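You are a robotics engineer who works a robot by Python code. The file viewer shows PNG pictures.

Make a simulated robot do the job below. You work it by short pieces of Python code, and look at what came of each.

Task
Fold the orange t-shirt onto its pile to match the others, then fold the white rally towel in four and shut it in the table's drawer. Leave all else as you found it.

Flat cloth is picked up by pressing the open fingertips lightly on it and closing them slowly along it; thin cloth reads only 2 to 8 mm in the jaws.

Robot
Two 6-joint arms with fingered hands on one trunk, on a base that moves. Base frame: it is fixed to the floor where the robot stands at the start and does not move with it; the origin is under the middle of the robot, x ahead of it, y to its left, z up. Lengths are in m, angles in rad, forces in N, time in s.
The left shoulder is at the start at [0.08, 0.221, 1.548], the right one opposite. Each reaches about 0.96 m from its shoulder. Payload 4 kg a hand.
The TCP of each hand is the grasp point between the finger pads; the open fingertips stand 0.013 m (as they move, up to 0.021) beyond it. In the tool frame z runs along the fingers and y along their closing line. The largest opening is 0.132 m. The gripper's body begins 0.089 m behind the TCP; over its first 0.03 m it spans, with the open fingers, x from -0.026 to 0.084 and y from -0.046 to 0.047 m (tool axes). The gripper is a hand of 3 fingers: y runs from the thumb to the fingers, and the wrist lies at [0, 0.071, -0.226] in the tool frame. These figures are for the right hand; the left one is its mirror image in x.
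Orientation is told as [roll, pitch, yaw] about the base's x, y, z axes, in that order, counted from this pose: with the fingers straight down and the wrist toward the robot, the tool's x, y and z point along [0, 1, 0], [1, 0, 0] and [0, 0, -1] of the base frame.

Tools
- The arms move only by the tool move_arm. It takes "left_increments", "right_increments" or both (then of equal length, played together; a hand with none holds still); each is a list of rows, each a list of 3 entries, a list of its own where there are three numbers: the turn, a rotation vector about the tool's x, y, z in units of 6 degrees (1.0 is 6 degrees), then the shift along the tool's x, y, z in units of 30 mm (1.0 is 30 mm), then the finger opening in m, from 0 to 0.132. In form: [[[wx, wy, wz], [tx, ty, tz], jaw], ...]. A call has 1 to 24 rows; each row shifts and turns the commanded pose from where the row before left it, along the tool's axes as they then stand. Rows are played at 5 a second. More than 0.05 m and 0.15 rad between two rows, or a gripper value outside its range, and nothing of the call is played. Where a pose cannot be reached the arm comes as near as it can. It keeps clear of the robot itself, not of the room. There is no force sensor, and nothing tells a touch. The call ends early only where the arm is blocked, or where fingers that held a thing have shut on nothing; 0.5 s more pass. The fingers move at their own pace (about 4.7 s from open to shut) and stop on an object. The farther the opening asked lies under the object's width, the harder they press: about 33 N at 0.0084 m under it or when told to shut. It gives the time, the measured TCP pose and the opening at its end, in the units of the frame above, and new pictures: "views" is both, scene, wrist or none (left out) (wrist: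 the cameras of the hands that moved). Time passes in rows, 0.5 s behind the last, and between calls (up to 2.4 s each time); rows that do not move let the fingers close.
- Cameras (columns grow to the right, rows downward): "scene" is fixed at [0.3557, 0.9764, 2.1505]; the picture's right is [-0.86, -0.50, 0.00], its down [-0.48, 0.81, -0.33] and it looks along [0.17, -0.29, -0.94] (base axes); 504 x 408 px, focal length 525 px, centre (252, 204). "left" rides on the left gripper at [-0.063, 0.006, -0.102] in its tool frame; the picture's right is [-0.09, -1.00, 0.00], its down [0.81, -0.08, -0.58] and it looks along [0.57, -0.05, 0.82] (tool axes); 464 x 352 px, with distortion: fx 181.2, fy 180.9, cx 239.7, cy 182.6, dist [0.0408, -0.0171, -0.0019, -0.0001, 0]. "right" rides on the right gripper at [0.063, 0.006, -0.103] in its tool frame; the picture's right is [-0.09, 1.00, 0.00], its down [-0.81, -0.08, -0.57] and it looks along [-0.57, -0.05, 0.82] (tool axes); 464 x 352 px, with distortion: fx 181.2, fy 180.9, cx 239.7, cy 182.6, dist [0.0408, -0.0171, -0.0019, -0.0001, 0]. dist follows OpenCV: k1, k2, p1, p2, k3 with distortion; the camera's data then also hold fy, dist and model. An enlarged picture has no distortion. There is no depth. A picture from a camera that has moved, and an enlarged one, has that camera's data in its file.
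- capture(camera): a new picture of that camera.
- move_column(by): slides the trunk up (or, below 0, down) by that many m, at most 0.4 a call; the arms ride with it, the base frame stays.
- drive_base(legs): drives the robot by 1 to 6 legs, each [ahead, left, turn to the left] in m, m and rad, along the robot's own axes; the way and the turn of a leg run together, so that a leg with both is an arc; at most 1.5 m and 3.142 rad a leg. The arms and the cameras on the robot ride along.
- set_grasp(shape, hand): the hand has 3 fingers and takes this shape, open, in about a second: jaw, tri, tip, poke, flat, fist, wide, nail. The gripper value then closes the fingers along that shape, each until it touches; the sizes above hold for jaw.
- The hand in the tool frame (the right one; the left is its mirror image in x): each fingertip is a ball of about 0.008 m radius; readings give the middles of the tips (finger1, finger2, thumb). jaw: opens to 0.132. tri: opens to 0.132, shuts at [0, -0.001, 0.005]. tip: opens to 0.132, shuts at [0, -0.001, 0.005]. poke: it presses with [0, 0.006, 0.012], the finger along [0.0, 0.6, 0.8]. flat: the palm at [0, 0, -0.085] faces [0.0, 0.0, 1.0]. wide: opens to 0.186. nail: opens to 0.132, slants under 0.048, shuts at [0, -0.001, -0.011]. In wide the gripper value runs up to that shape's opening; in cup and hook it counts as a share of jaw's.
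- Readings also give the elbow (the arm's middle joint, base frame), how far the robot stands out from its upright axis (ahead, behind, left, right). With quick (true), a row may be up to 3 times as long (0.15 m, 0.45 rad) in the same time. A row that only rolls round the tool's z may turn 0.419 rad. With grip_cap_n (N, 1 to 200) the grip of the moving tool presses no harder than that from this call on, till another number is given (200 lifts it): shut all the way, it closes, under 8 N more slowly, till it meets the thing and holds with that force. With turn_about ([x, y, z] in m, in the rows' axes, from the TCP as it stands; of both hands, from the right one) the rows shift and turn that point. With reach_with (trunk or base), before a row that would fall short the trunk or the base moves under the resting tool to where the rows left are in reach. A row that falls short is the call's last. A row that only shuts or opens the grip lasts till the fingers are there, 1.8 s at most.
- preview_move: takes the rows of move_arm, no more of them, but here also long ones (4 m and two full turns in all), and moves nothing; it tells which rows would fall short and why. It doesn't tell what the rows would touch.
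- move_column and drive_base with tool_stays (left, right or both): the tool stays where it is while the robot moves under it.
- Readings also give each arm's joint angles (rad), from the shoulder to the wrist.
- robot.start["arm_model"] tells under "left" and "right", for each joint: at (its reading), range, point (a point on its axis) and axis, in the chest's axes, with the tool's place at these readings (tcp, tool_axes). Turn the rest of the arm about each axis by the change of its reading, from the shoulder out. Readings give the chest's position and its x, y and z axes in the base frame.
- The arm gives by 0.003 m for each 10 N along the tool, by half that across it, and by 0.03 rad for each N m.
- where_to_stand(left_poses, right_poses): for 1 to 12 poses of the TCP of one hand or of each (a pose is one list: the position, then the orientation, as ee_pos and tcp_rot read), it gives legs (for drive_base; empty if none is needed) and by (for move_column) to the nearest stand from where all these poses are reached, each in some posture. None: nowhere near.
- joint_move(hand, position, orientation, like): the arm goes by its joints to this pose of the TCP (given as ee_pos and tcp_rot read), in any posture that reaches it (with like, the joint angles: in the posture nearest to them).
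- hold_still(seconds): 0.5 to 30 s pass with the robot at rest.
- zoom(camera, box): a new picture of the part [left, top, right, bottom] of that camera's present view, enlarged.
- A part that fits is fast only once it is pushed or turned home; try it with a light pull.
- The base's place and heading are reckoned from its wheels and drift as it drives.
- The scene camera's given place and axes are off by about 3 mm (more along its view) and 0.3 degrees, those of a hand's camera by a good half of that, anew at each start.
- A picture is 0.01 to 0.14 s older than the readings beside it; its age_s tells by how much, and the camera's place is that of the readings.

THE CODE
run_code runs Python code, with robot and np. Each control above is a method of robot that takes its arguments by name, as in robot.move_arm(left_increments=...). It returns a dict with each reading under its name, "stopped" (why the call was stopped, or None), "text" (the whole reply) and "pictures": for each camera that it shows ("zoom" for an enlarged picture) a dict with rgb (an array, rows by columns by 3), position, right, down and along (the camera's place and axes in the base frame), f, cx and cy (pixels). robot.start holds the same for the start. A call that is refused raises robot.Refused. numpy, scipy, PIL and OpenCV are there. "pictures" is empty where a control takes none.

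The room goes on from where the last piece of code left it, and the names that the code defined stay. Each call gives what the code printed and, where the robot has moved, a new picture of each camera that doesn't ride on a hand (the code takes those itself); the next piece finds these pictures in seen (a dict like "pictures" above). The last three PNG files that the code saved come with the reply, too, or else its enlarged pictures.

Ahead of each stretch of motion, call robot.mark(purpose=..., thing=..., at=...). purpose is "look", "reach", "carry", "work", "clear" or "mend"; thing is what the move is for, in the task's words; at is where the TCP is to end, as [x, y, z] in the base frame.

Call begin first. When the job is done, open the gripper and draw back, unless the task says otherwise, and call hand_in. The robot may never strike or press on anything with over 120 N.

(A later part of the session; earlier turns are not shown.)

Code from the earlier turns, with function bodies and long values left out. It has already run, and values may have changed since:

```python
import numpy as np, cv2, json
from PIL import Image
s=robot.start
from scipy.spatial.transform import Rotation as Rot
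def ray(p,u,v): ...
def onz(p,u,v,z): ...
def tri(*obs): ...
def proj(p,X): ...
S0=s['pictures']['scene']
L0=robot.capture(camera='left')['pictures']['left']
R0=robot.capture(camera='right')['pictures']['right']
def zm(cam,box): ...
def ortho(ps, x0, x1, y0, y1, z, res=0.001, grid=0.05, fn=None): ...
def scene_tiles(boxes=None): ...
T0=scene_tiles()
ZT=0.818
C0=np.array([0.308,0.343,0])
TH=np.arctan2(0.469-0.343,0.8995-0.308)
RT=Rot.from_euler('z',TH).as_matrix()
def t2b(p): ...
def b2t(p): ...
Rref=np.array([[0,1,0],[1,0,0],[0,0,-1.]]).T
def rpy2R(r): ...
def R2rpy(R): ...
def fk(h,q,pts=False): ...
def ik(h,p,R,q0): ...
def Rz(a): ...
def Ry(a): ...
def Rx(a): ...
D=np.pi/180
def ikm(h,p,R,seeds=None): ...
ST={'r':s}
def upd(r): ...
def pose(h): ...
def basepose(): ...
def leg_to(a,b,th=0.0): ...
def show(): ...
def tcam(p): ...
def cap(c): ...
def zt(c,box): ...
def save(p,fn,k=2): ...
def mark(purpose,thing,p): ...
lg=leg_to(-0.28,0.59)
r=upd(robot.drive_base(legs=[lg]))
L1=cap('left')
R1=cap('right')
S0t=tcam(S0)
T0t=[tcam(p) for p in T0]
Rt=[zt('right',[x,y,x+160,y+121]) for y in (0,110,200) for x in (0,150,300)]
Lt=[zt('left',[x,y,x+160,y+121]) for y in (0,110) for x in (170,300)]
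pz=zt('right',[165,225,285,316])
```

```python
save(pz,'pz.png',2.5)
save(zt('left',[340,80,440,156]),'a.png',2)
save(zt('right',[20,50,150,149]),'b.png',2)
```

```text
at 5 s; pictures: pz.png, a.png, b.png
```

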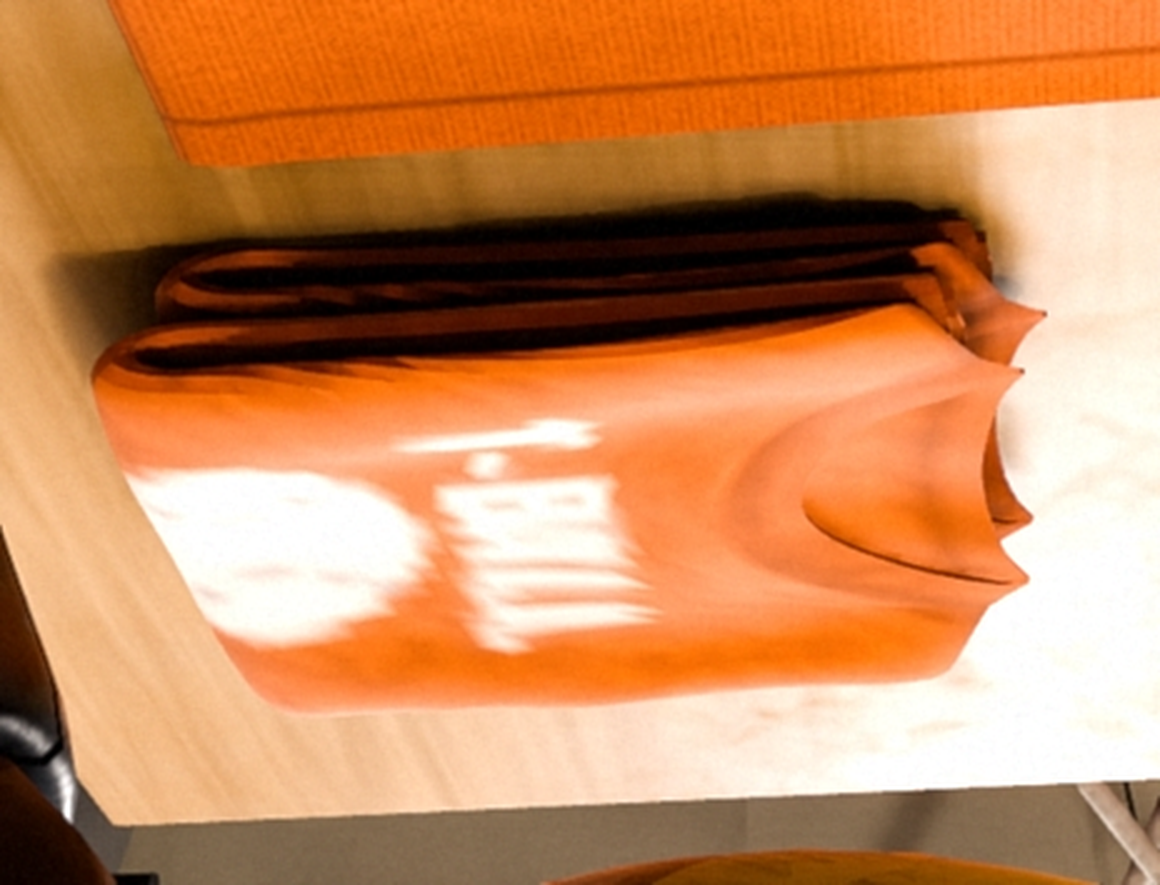

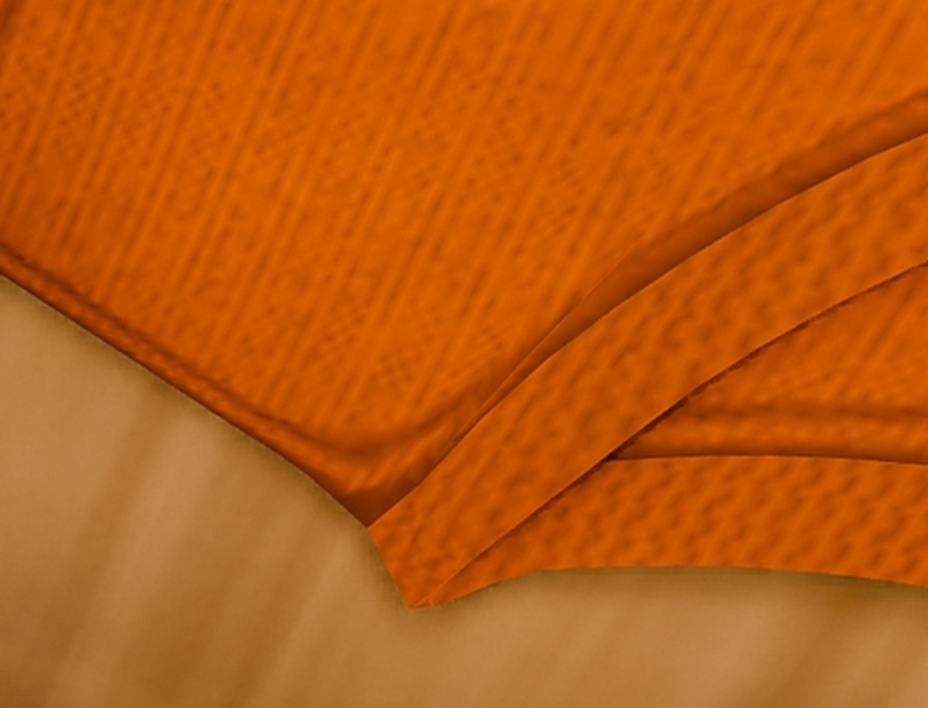

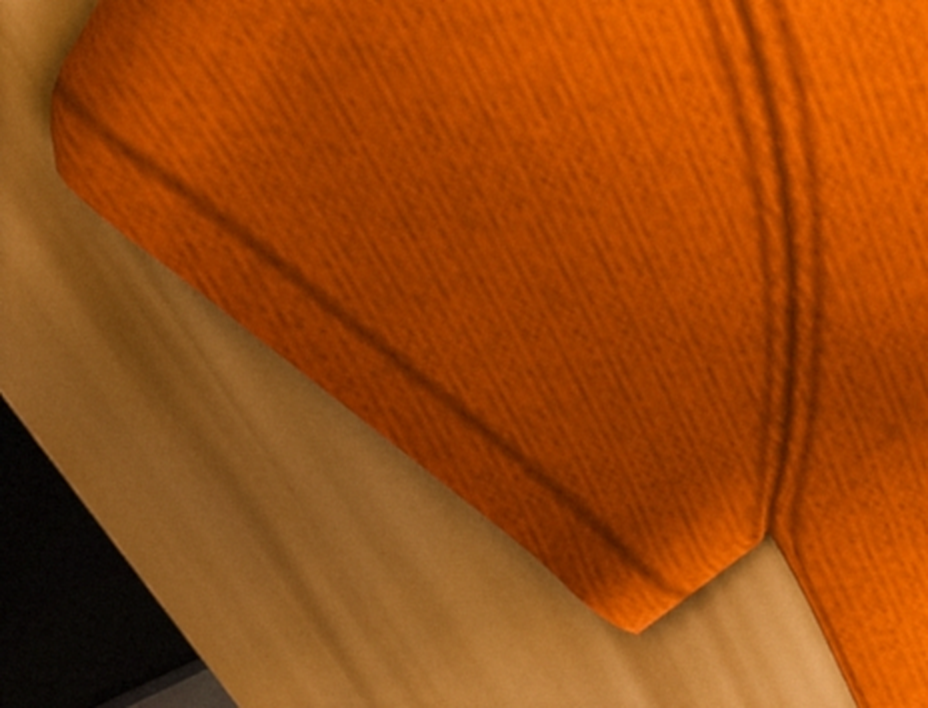

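```python
C0S=C0.copy();THS=TH;RTS=RT.copy()
def scam(p):
    q=dict(p);q['position']=RTS.T@(np.array(p['position'])-C0S)
    for k in ('right','down','along'):q[k]=RTS.T@np.array(p[k])
    return q
def refit(seen_pts,true_pts):
    """seen_pts: as measured by hand cameras in the present frame; true_pts: in the table frame"""
    global C0,TH,RT
    A=np.array(true_pts,float);B=np.array(seen_pts,float);ca,cb=A.mean(0),B.mean(0)
    H=(A-ca).T@(B-cb);ang=np.arctan2(H[0,1]-H[1,0],H[0,0]+H[1,1])
    R2=Rz(ang)[:2,:2];t=cb-R2@ca
    print('ang',ang,'res',np.abs((A@R2.T+t)-B).max())
    C0=C0+RT@np.r_[t,0];TH=TH+ang;RT=Rz(TH)
refit([(0.478,0.383),(0.150,0.378),(0.307,0.630),(0.474,0.648),(0.141,0.643),(0.562,0.722)],
      [(0.469,0.372),(0.137,0.372),(0.303,0.617),(0.469,0.633),(0.136,0.633),(0.562,0.709)])
def cap(c):
    p=robot.capture(camera=c)['pictures'][c];return scam(p) if c=='scene' else tcam(p)
def zt(c,box):
    p=zm(c,box);return scam(p) if c=='scene' else tcam(p)
def zat(c,X,half,p=None):
    p=p or cap(c);u,v=proj(p,X);h,w=p['rgb'].shape[:2];hh=half*h/w
    u=np.clip(u,half,w-half);v=np.clip(v,hh,h-hh)
    return zt(c,[u-half,v-hh,u+half,v+hh])
pz=zt('right',[165,225,285,316]);sz=zt('scene',[220,190,340,300])
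print('collar L',tri((pz,1025/2.5,371/2.5),(sz,75,213)))
print('collar R',tri((pz,1030/2.5,580/2.5),(sz,126,90)))
print('shoulder L',tri((pz,905/2.5,305/2.5),(sz,98,286)))
print('shoulder R',tri((pz,950/2.5,672/2.5),(sz,172,50)))
print('ball top',tri((pz,430/2.5,555/2.5),(sz,311,230)))
print('corner L',tri((pz,95/2.5,378/2.5),(sz,368,362)))
print('corner R',tri((pz,280/2.5,708/2.5),(sz,435,130)))

# ---- motion helpers (table frame) ----
from scipy.interpolate import PchipInterpolator
CMD={}
def sync(h=None):
    for k in ([h] if h else ['left','right']):
        p,R=pose(k);CMD[k]=[p,R,ST['r'][k+'_width']]
def ori(yaw,pitch=0,roll=0):
    "yaw about the vertical, then tilts about the table's b axis (pitch>0: fingers point at the robot) and a axis (roll>0: fingers point left)"
    return Rx(roll*D)@Ry(pitch*D)@Rz(yaw*D)@Rref
def rows_from(h,poses):
    p,R,w=CMD[h];rows=[]
    for (p2,R2,w2) in poses:
        rv=Rot.from_matrix(R.T@R2).as_rotvec();t=R.T@(np.array(p2)-p)
        rows.append([[float(v) for v in rv/(6*D)],[float(v) for v in t/0.03],float(np.clip(w2,0,0.132))])
        p,R=np.array(p2),R2
    return rows
def spline(way,ns):
    "way: rows [a,b,z,yaw,pitch,roll,jaw]; ns: rows between the waypoints"
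    way=np.array(way,float);t=np.r_[0,np.cumsum(ns)]
    f=PchipInterpolator(t,way,axis=0)
    return [(v[:3],ori(*v[3:6]),v[6]) for v in f(np.arange(1,t[-1]+1))]
def chk(h,poses,hz=None,base=None,verbose=False):
    r=ST['r'];cp=b2t(r['chest position']);CA=RT.T@np.array(r['chest axes']).T
    if base is not None: cp=np.array([base[0]+0.004,base[1],cp[2]]);CA=Rz(base[2])
    if hz: cp[2]=hz
    q=np.array(r[h+'_joint angles']);res=[]
    for p,R,w in poses:
        q,e,mg=ik(h,CA.T@(np.array(p)-cp),CA.T@R,q);res.append((e,mg,q))
        if verbose:print(np.array(p),round(e,4),round(mg,2),q)
    print(h,'max err %.4f min margin %.2f'%(max(x[0] for x in res),min(x[1] for x in res)),'last q',q)
    return res
def play(left=None,right=None,preview=False,**kw):
    n=len(left or right);out=None
    for i in range(0,n,24):
        a={}
        if left:a['left_increments']=rows_from('left',left[i:i+24])
        if right:a['right_increments']=rows_from('right',right[i:i+24])
        if preview:
            r=robot.preview_move(**a);print(r['text']);return r
        out=upd(robot.move_arm(**a,**kw))
        for h,ps in (('left',left),('right',right)):
            if ps:
                e=ps[i:i+24][-1];CMD[h]=[np.array(e[0]),e[1],e[2]]
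        if out['stopped']:
            print('STOPPED',out['stopped']);break
    for h,ps in (('left',left),('right',right)):
        if ps:
            p,R=pose(h);print(h,'at',p,'err mm',(p-CMD[h][0])*1000,'rot err deg',Rot.from_matrix(R@CMD[h][1].T).as_rotvec()/D,'w',out[h+'_width'])
    extra=[l for l in out['text'].split('\n') if not any(l.startswith(k) for k in ('t:','left_','right_','trunk travel','robot x','stands out','chest'))]
    print('t',out['t'],'chest',out['chest position'][2],extra)
    return out
def cur(h,yaw_near=0):
    p,R,w=CMD[h];e=Rot.from_matrix(R@Rref.T).as_euler('zyx')/D
    e[0]+=360*np.round((yaw_near-e[0])/360)
    return np.r_[p,e,w]
sync();show()
print(cur('left'),cur('right'))
PL=spline([cur('left'),[0.42,0.80,1.03,80,-12,0,0.09],[0.388,0.772,1.04,163,0,0,0.05]],[11,11])
PR=spline([cur('right'),[0.345,0.50,1.0,-80,-3,0,0.09],[0.388,0.398,1.04,-163,0,0,0.05]],[11,11])
chk('left',PL);chk('right',PR)
play(PL,PR,preview=True);
```

```text
ang 0.018805145983850143 res 0.003503103459337381
collar L (array([0.331, 0.3  , 0.844]), [0.0029839875157666273, 0.002983987515766544])
collar R (array([0.328, 0.205, 0.847]), [0.0006910055515257617, 0.0006910055515257258])
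shoulder L (array([0.302, 0.345, 0.853]), [0.00024360336829488182, 0.00024360336829480132])
shoulder R (array([0.305, 0.169, 0.853]), [0.0014735329331254596, 0.0014735329331253997])
ball top (array([0.177, 0.264, 0.861]), [0.0008303003590155238, 0.0008303003590154957])
corner L (array([0.113, 0.338, 0.853]), [0.00023622604506513882, 0.00023622604506513497])
corner R (array([0.113, 0.168, 0.853]), [0.0013792351357751486, 0.0013792351357750916])
left [0.461 0.803 1.017] [ -0.229 -28.476  -1.185] w 0.132 q [-0.002  0.641  0.     0.986  0.002 -1.826  0.003]
right [0.294 0.639 0.978] [-0.229  0.115 -1.414] w 0.132 q [-0.459  0.761  0.     0.637  0.321 -2.019  0.506]
base [-0.268  0.597 -0.027] chest z 1.5479 t 4.9 stopped None
[  0.461   0.803   1.017  -1.473 -28.464  -0.903   0.132] [ 0.294  0.639  0.978 -1.414  0.12  -0.226  0.132]
left max err 0.0000 min margin 0.12 last q [-0.027  0.362  0.     1.48   0.169 -1.164  2.884]
right max err 0.0000 min margin 0.01 last q [-0.024  0.39   0.     1.436  0.208 -1.158  2.828]
every row is in reach
left fingertips at the last pose, as now bent (base frame): [[0.452, 1.206, 1.036], [0.45, 1.183, 1.036], [0.6, 1.184, 1.037]]
right fingertips at the last pose, as now bent (base frame): [[0.551, 0.777, 1.036], [0.539, 0.798, 1.036], [0.674, 0.862, 1.037]]
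at 5 s; pictures: scene, 042_zoom.png, 043_zoom.png
```

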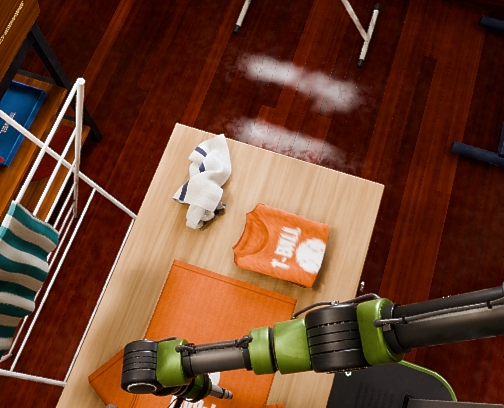

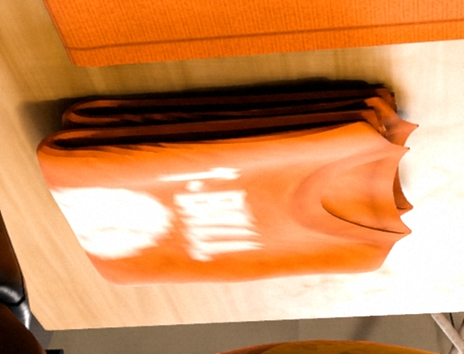

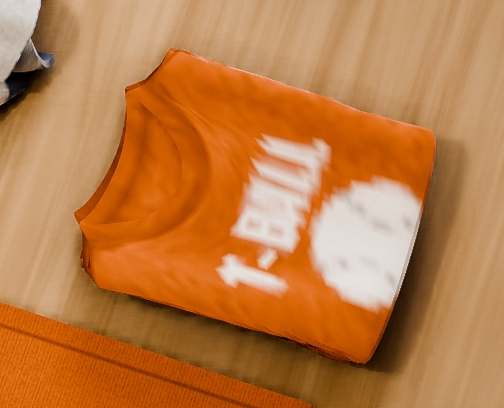

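```python
mark('reach','orange t-shirt',[0.388,0.398,0.83])
r=play(PL,PR)
print(r['left_fingertips'],r['right_fingertips'])
L2=cap('left');R2=cap('right')
r=upd(robot.move_column(by=-0.17));show()
for h in CMD:CMD[h][0][2]-=0.17
print(CMD['left'][0],CMD['right'][0])
L3=cap('left');R3=cap('right')
save(np.vstack([np.hstack([L2['rgb'],R2['rgb']]),np.hstack([L3['rgb'],R3['rgb']])]),'w.png',1.6)
ortho([R2,L2],0.0,0.62,0.25,0.92,ZT+0.003,fn='o1.png');
ortho([L2,R2],0.0,0.62,0.25,0.92,ZT+0.003,fn='o2.png');
```

```text
left at [0.386 0.771 1.04 ] err mm [-1.94 -1.21  0.5 ] rot err deg [ 0.186 -0.177 -0.09 ] w 0.0494
right at [0.385 0.396 1.041] err mm [-2.716 -2.402  0.7  ] rot err deg [ 0.227 -0.35  -0.103] w 0.0496
t 10.8 chest 1.5479 ["left joints allow a turn about the tool's z of: [1.745, 0.0]", "right joints allow a turn about the tool's z of: [0.0, -1.92]"]
[[-0.0116, 0.033, 0.0061], [0.0113, 0.0328, 0.006], [0.0006, -0.0341, 0.0039]] [[0.0111, 0.0332, 0.0054], [-0.0117, 0.0335, 0.0057], [0.0, -0.0347, 0.0033]]
left [0.386 0.77  0.872] [ -0.229   0.172 162.91 ] w 0.0494 q [-0.026  0.347  0.     1.51   0.169 -1.173  2.883]
right [0.385 0.396 0.871] [  -0.115    0.286 -162.988] w 0.0496 q [-0.023  0.374  0.     1.47   0.209 -1.168  2.831]
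base [-0.268  0.597 -0.027] chest z 1.3783 t 13.6 stopped None
[0.388 0.772 0.87 ] [0.388 0.398 0.87 ]
at 14 s; pictures: scene, w.png, o1.png, o2.png
```

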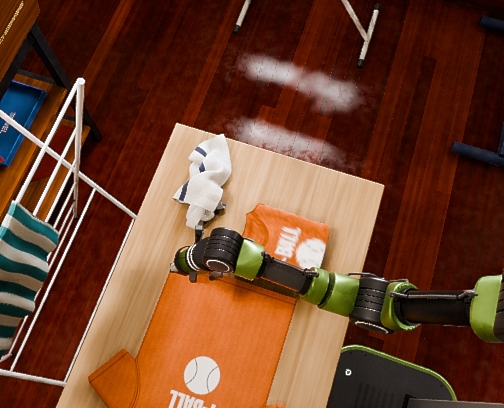

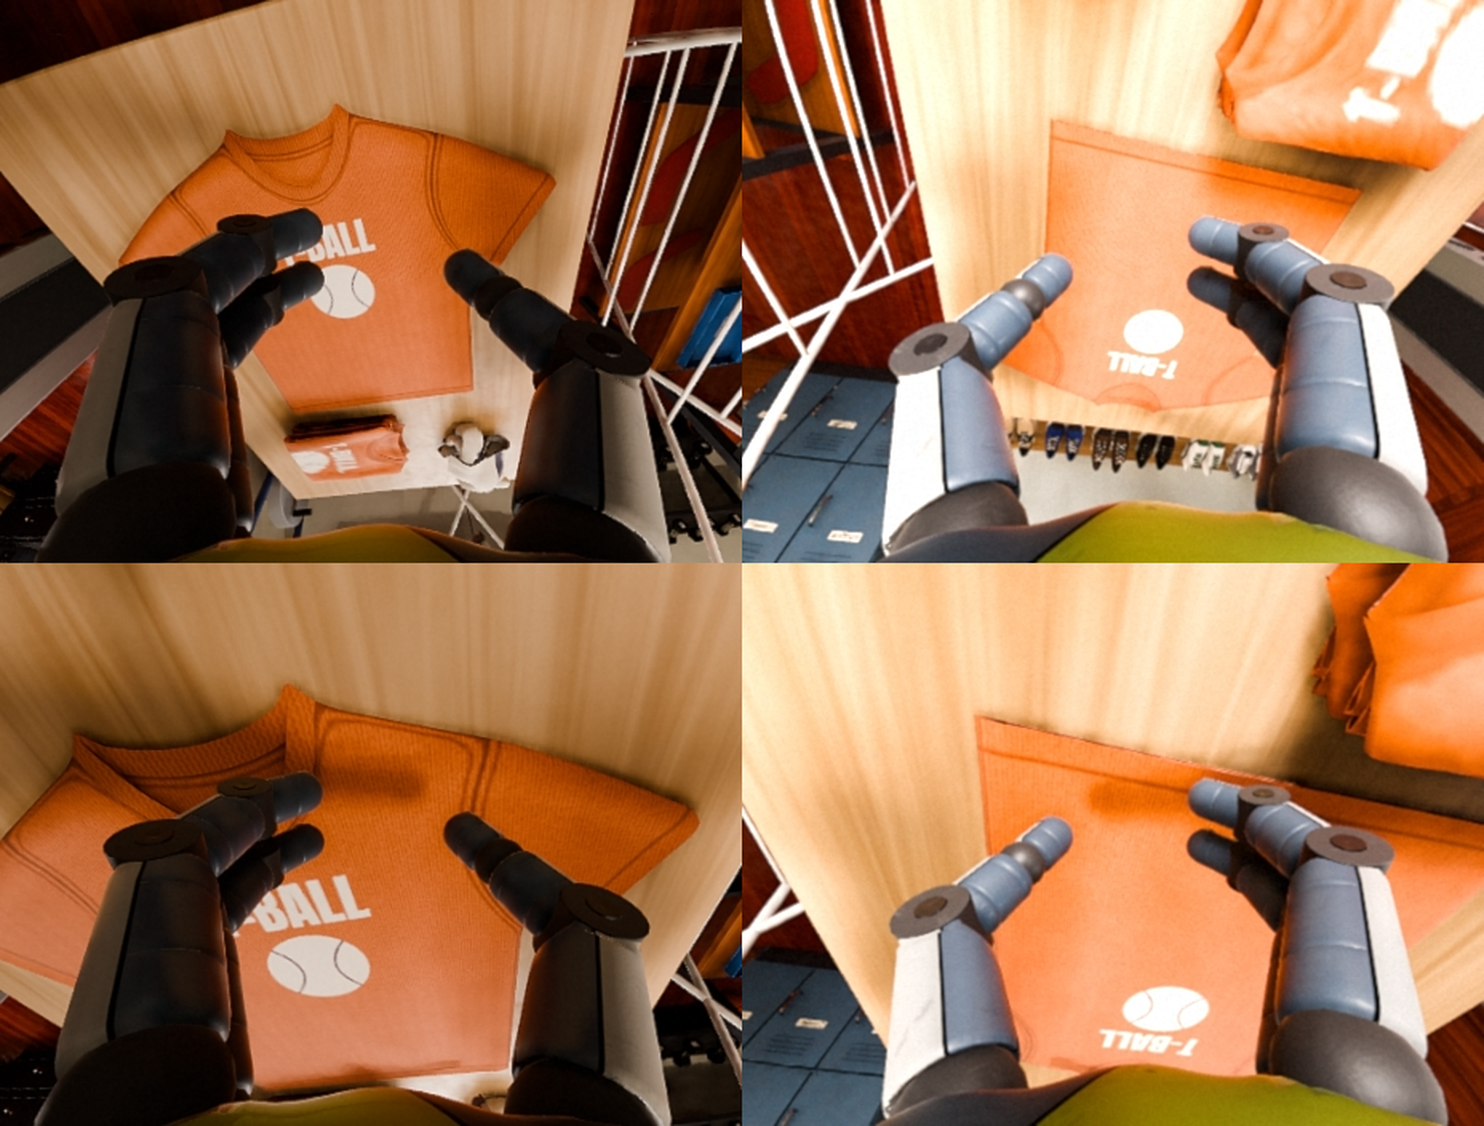

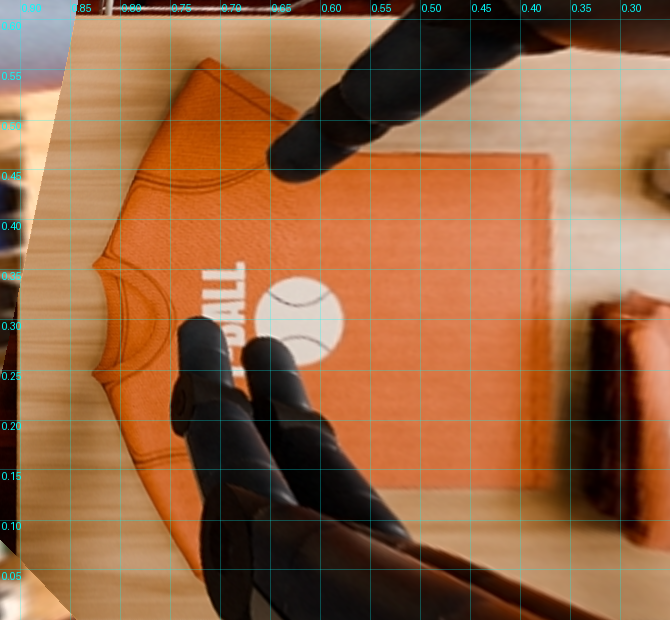

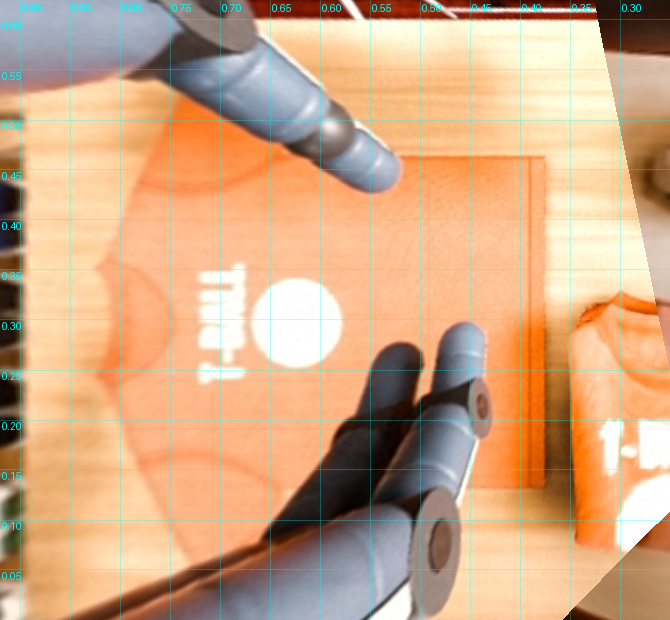

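```python
def zfit(pa,pb,box,zs,res=0.0007):
    out=[]
    for z in zs:
        A=cv2.cvtColor(ortho([pa],*box,z,res=res,grid=0),cv2.COLOR_RGB2GRAY).astype(np.float32)
        B=cv2.cvtColor(ortho([pb],*box,z,res=res,grid=0),cv2.COLOR_RGB2GRAY).astype(np.float32)
        A=cv2.GaussianBlur(A,(0,0),2)-cv2.GaussianBlur(A,(0,0),10);B=cv2.GaussianBlur(B,(0,0),2)-cv2.GaussianBlur(B,(0,0),10)
        out.append(float((A*B).sum()/np.sqrt((A*A).sum()*(B*B).sum())))
    i=int(np.argmax(out));return zs[i],out[i]
zs=np.arange(0.805,0.84,0.0005)
print('L ball',zfit(L2,L3,(0.30,0.37,0.57,0.70),zs))
print('L sleeve',zfit(L2,L3,(0.50,0.58,0.67,0.78),zs))
print('L collar',zfit(L2,L3,(0.33,0.46,0.79,0.84),zs))
print('L table far edge',zfit(L2,L3,(0.58,0.61,0.80,0.88),zs))
print('L table left edge',zfit(L2,L3,(0.3,0.5,0.88,0.905),zs))
print('R hem corner',zfit(R2,R3,(0.40,0.49,0.35,0.45),zs))
print('R ball',zfit(R2,R3,(0.26,0.35,0.56,0.72),zs))
for nm,P in (('L',L3),('R',R3)):
    bx=(0.30,0.50,0.70,0.86) if nm=='L' else (0.30,0.50,0.32,0.48)
    ortho([P],*bx,0.822,res=0.0004,grid=0.02,fn='o%s.png'%nm)
save(zt('right',[130,70,330,222]),'a.png',2)
```

```text
L ball (np.float64(0.8254999999999978), 0.9898523092269897)
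L sleeve (np.float64(0.8254999999999978), 0.36441919207572937)
L collar (np.float64(0.8174999999999987), 0.8930295705795288)
code13:8: RuntimeWarning: invalid value encountered in scalar divide
  out.append(float((A*B).sum()/np.sqrt((A*A).sum()*(B*B).sum())))
L table far edge (np.float64(0.805), nan)
L table left edge (np.float64(0.8119999999999993), nan)
R hem corner (np.float64(0.8189999999999985), 0.6030944585800171)
R ball (np.float64(0.8229999999999981), 0.9252443909645081)
at 14 s; pictures: oL.png, oR.png, a.png
```

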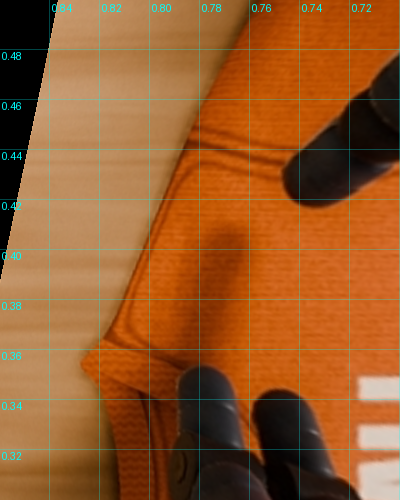

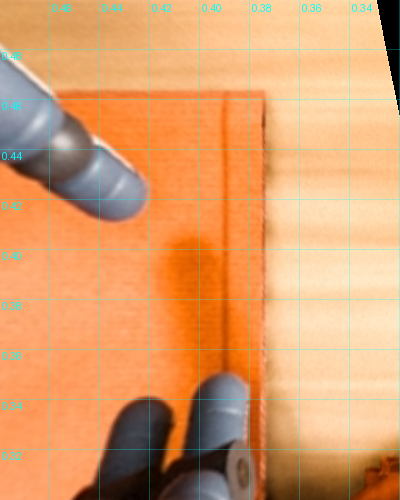

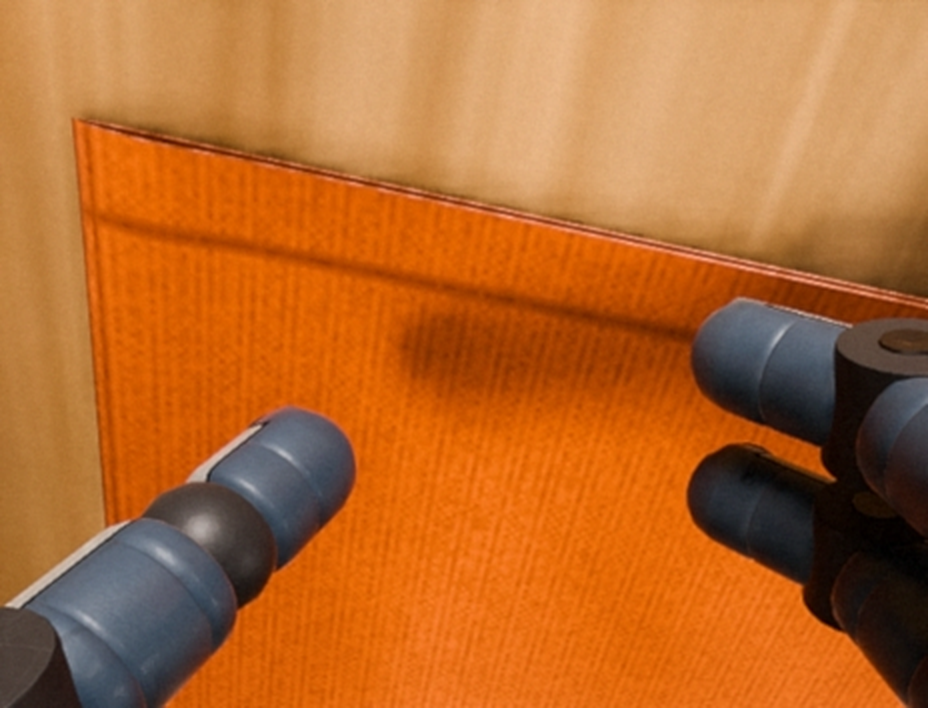

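```python
sync()
for h in CMD:CMD[h][2]=0.05
def tips(h):
    p,R=pose(h);return p+np.array(ST['r'][h+'_fingertips'])@R.T
PL=spline([cur('left',163),[0.386,0.775,0.840,163,1.5,0,0.05],[0.386,0.775,0.8305,163,1.5,0,0.05]],[3,3])
PR=spline([cur('right',-163),[0.383,0.403,0.840,-163,1.5,0,0.05],[0.383,0.403,0.8305,-163,1.5,0,0.05]],[3,3])
r=play(PL,PR)
print(tips('left'),tips('right'),r['left_fingertips'],r['right_fingertips'])
def both(fn='w.png',box=[130,60,350,227],k=1.6):
    a=zt('left',box);b=zt('right',box);save(np.hstack([a['rgb'],b['rgb']]),fn,k);return a,b
both();
```

```text
left at [0.386 0.775 0.835] err mm [ 0.09 -0.11  4.4 ] rot err deg [ 0.103 -0.573 -0.09 ] w 0.051
right at [0.384 0.403 0.836] err mm [0.995 0.29  5.2  ] rot err deg [ 0.148 -0.616 -0.222] w 0.05
t 15.3 chest 1.3785 ["left joints allow a turn about the tool's z of: [2.443, 0.0]", "right joints allow a turn about the tool's z of: [0.0, -2.269]"]
[[0.357 0.796 0.831]
 [0.351 0.773 0.831]
 [0.418 0.765 0.83 ]] [[0.355 0.383 0.831]
 [0.348 0.405 0.831]
 [0.416 0.413 0.832]] [[-0.0119, 0.0342, 0.0042], [0.0122, 0.0333, 0.0043], [-0.0003, -0.0333, 0.0042]] [[0.0111, 0.0332, 0.0054], [-0.0117, 0.0335, 0.0057], [-0.0004, -0.0334, 0.0036]]
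at 15 s; pictures: scene, w.png
```

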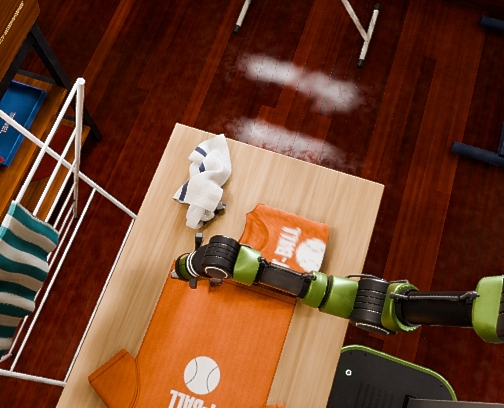

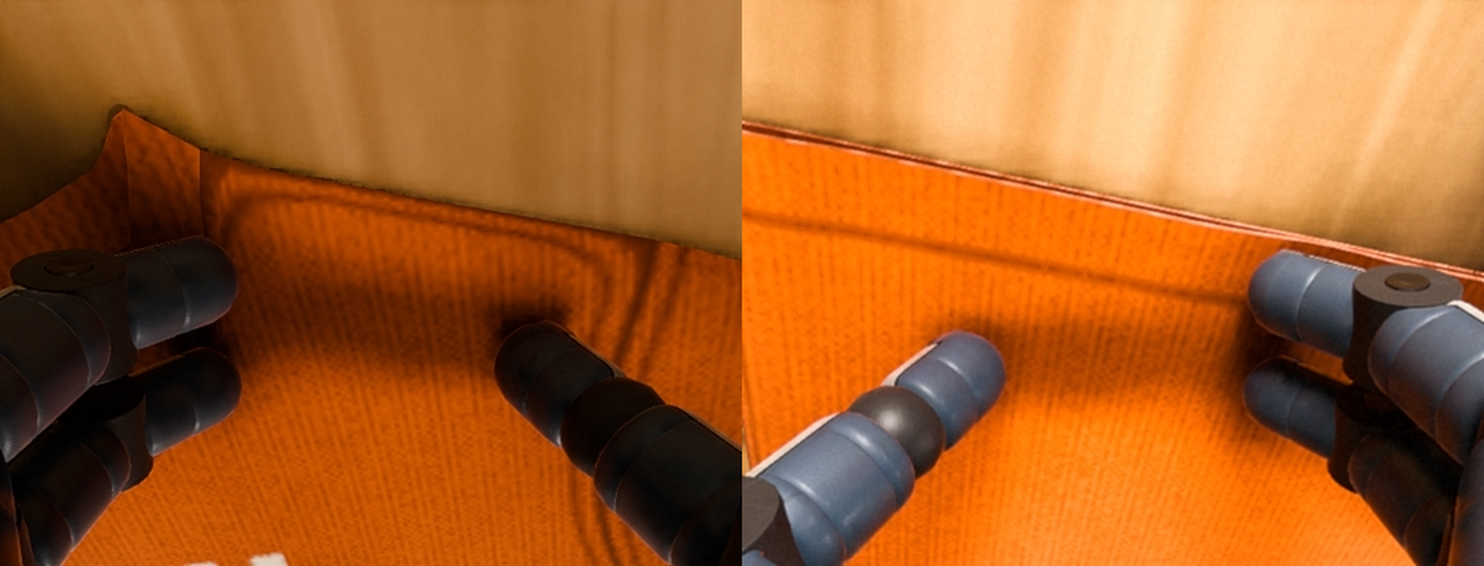

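```python
def closing(h,w0,n=10,dz=0.0,hold=2):
    p,R,_=CMD[h];out=[]
    for i in range(1,n+1):
        out.append((p+np.array([0,0,dz*min(1,i/2)]),R,w0*(1-i/n)))
    return out+[out[-1]]*hold
mark('reach','orange t-shirt',[0.383,0.403,0.833])
r=play(closing('left',0.05,dz=0.002),closing('right',0.05,dz=0.002))
print(tips('left'),tips('right'),r['left_fingertips'],r['right_fingertips'])
both();
```

```text
left at [0.385 0.775 0.833] err mm [-0.644  0.266  0.5  ] rot err deg [ 0.195  0.118 -0.089] w 0.0102
right at [0.382 0.403 0.833] err mm [-0.609  0.458  0.7  ] rot err deg [ 0.079  0.202 -0.112] w 0.0104
t 20.1 chest 1.3783 ["left joints allow a turn about the tool's z of: [2.443, 0.0]", "right joints allow a turn about the tool's z of: [0.0, -2.269]"]
[[0.381 0.789 0.83 ]
 [0.375 0.766 0.83 ]
 [0.391 0.774 0.833]] [[0.378 0.39  0.831]
 [0.373 0.414 0.832]
 [0.387 0.405 0.833]] [[-0.012, 0.0083, 0.0028], [0.0121, 0.0066, 0.0031], [-0.0002, -0.0059, -0.0006]] [[0.0114, 0.0078, 0.0021], [-0.0122, 0.0056, 0.0017], [0.0002, -0.005, -0.0002]]
at 20 s; pictures: scene, w.png
```

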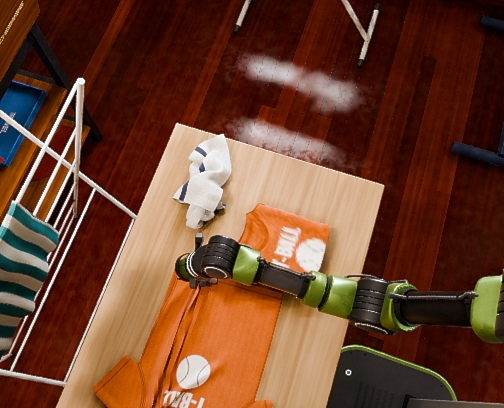

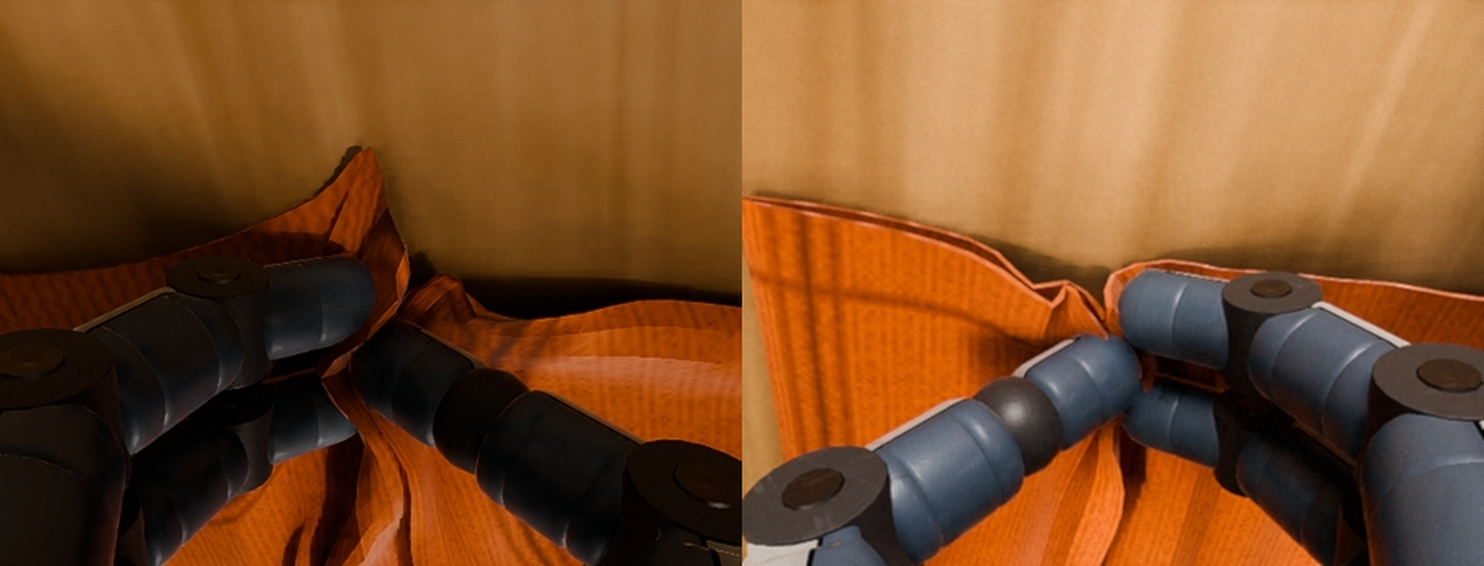

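```python
def wide(fn='ww.png',k=1.6):
    a=cap('left');b=cap('right');save(np.hstack([a['rgb'],b['rgb']]),fn,k);return a,b
wide();
save(zt('scene',[80,220,312,408]),'s.png',2)
both('w.png',[190,110,290,186]);
```

```text
at 20 s; pictures: ww.png, s.png, w.png
```

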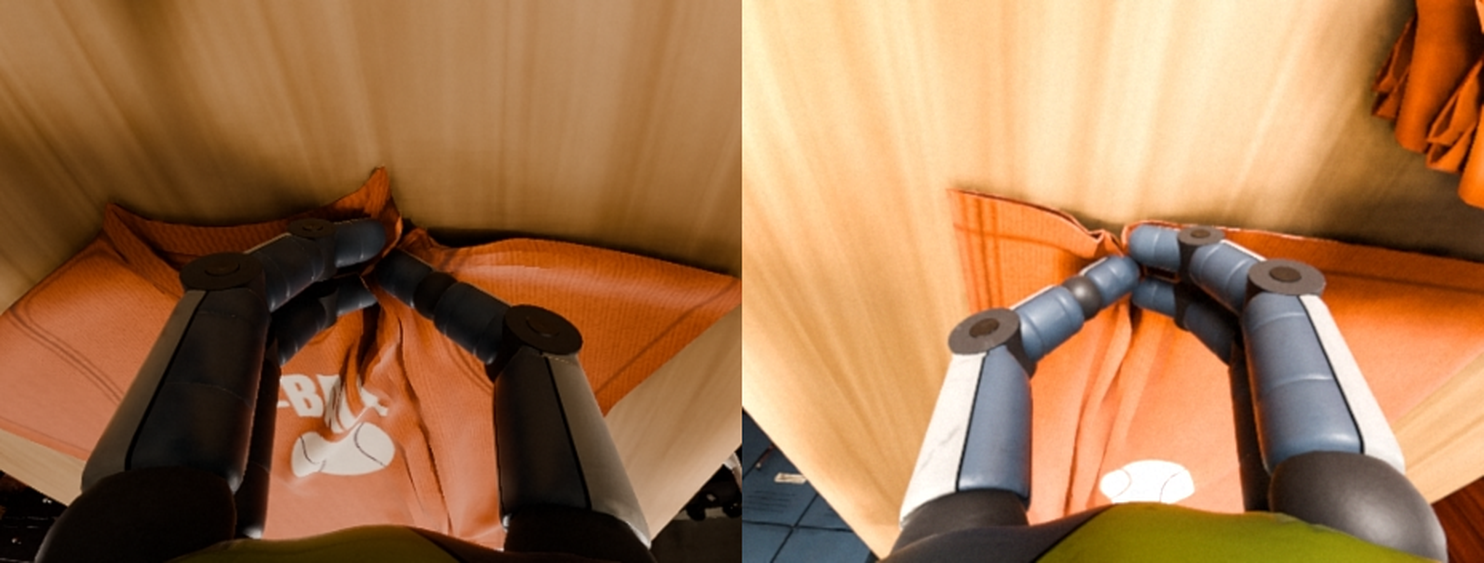

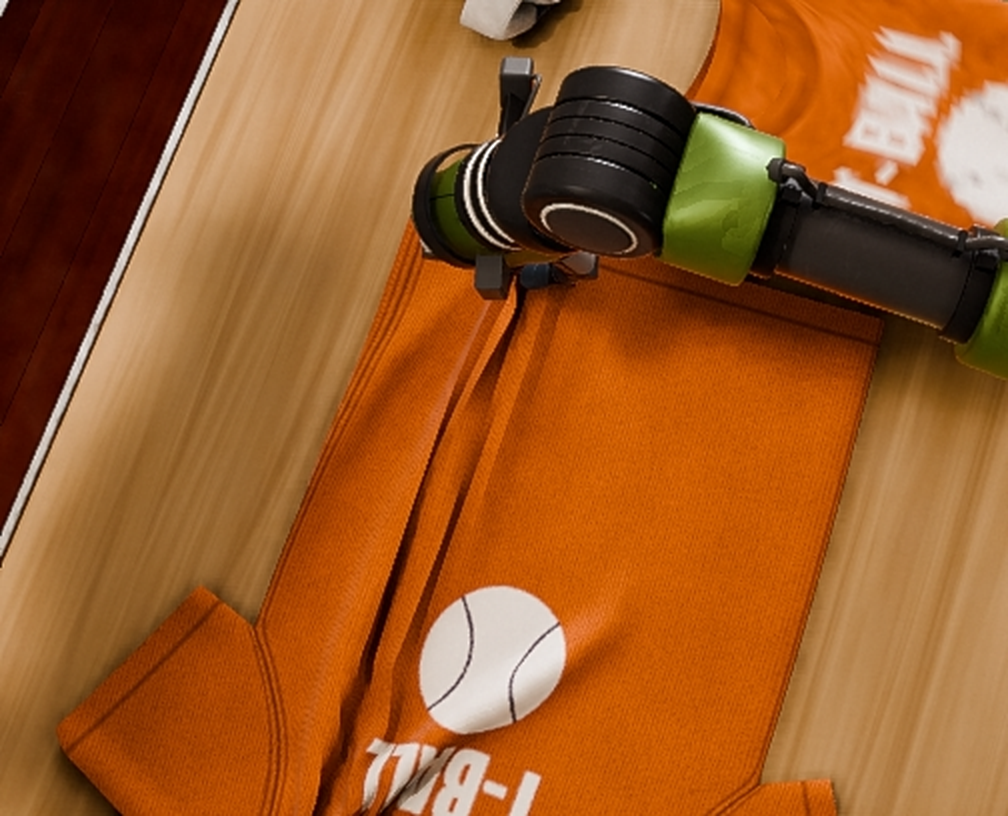

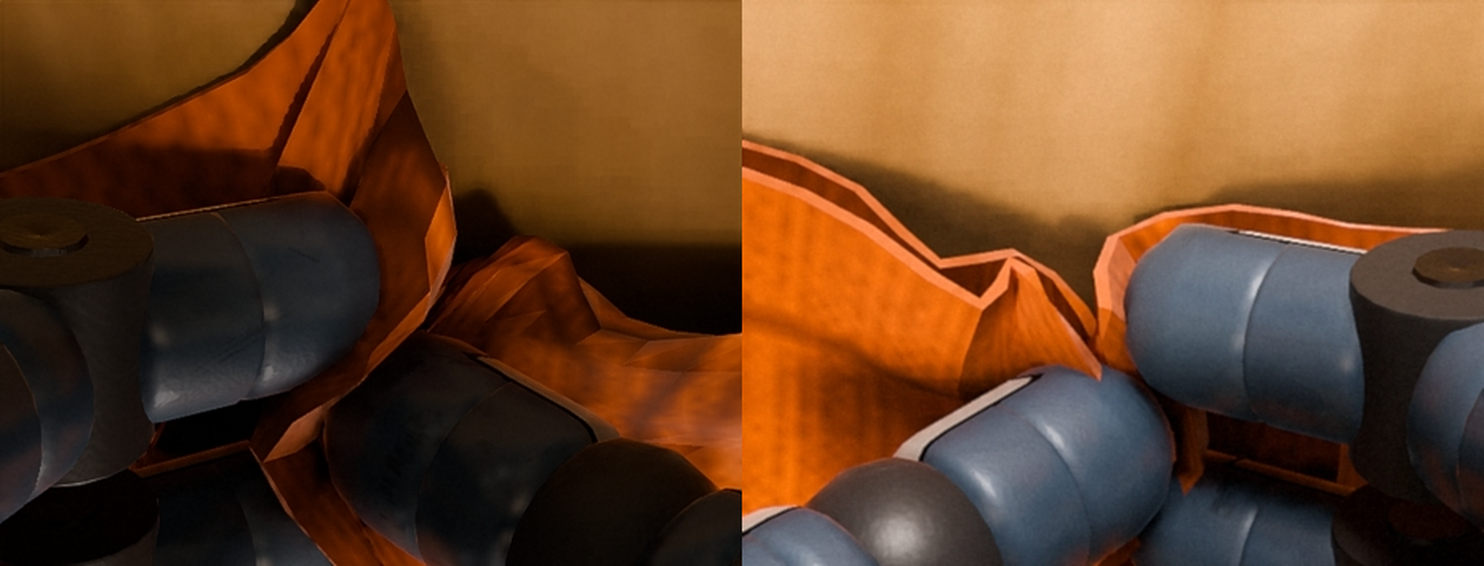

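```python
mark('work','orange t-shirt',[0.245,0.40,1.025])
PL=spline([cur('left',163),[0.372,0.777,0.865,163,1,0,0],[0.30,0.778,0.96,163,0,0,0],[0.245,0.778,1.025,163,0,0,0]],[3,5,5])
PR=spline([cur('right',-163),[0.369,0.401,0.865,-163,1,0,0],[0.297,0.40,0.96,-163,0,0,0],[0.242,0.40,1.025,-163,0,0,0]],[3,5,5])
chk('left',PL);chk('right',PR)
r=play(PL,PR)
wide();
save(zt('scene',[80,220,312,408]),'s.png',2)
```

```text
left max err 0.0000 min margin 0.03 last q [-0.021  0.201  0.     2.217  0.163 -1.735  2.975]
right max err 0.0000 min margin 0.05 last q [-0.039  0.218  0.     2.194  0.182 -1.732  2.952]
left at [0.245 0.778 1.025] err mm [ 0.297  0.296 -0.1  ] rot err deg [-0.059  0.198 -0.09 ] w 0.01
right at [0.242 0.401 1.025] err mm [ 0.471  0.912 -0.1  ] rot err deg [-0.084  0.274 -0.103] w 0.0102
t 23.5 chest 1.3783 ["left joints allow a turn about the tool's z of: [0.873, 0.0]", "right joints allow a turn about the tool's z of: [0.0, -0.873]"]
at 24 s; pictures: scene, ww.png, s.png
```

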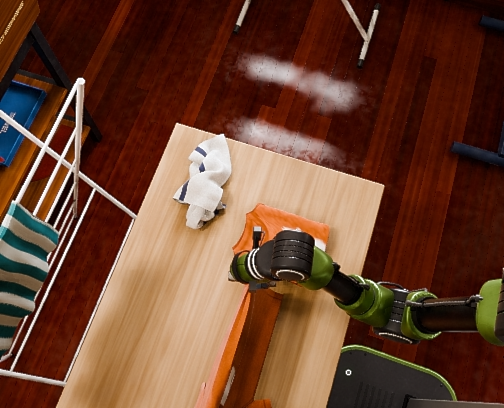

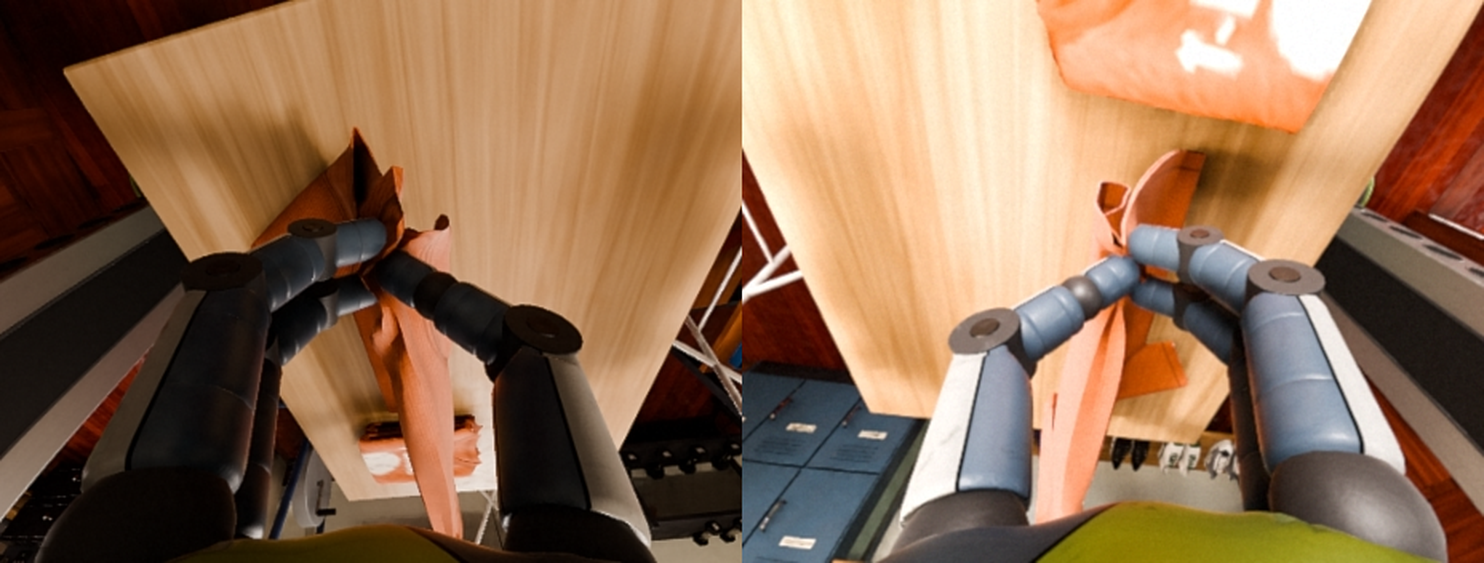

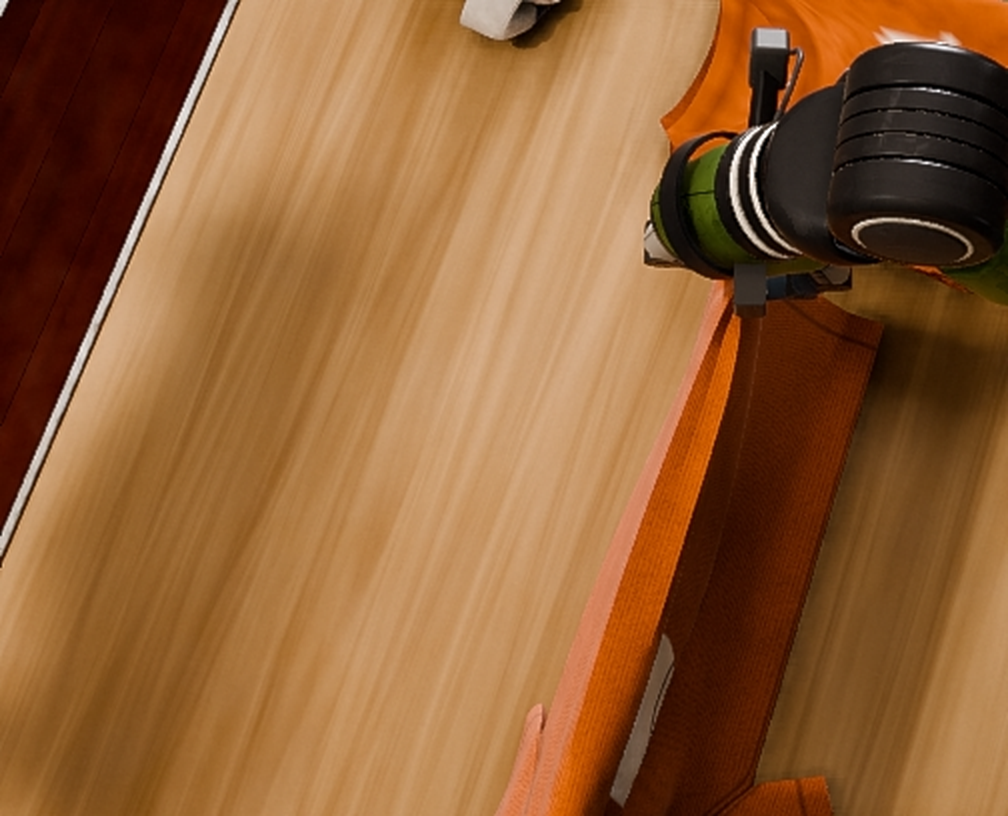

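```python
a,b=cap('left'),cap('right');sz=zt('scene',[80,220,312,408])
print(tri((a,441/1.6,218/1.6),(b,(1057-742)/1.6,400/1.6)))
print(tri((sz,538/2,706/2),(b,(1057-742)/1.6,400/1.6)))
x=zt('left',[200,100,320,191]);y=zt('right',[160,220,280,311]);save(np.hstack([x['rgb'],y['rgb']]),'w.png',1.6)
x=zt('left',[220,220,340,311]);y=zt('right',[180,80,300,171]);save(np.hstack([x['rgb'],y['rgb']]),'w2.png',1.6)
print(onz(sz,880/2,322/2,0.822),onz(sz,755/2,782/2,0.822),onz(sz,825/2,777/2,0.822))
```

```text
(array([0.284, 0.732, 0.866]), [0.006226458163366523, 0.006226458163366353])
(array([0.277, 0.63 , 0.934]), [0.005686839096963808, 0.005686839096963659])
[0.176 0.37  0.822] [0.167 0.631 0.822] [0.131 0.617 0.822]
at 24 s; pictures: w.png, w2.png
```

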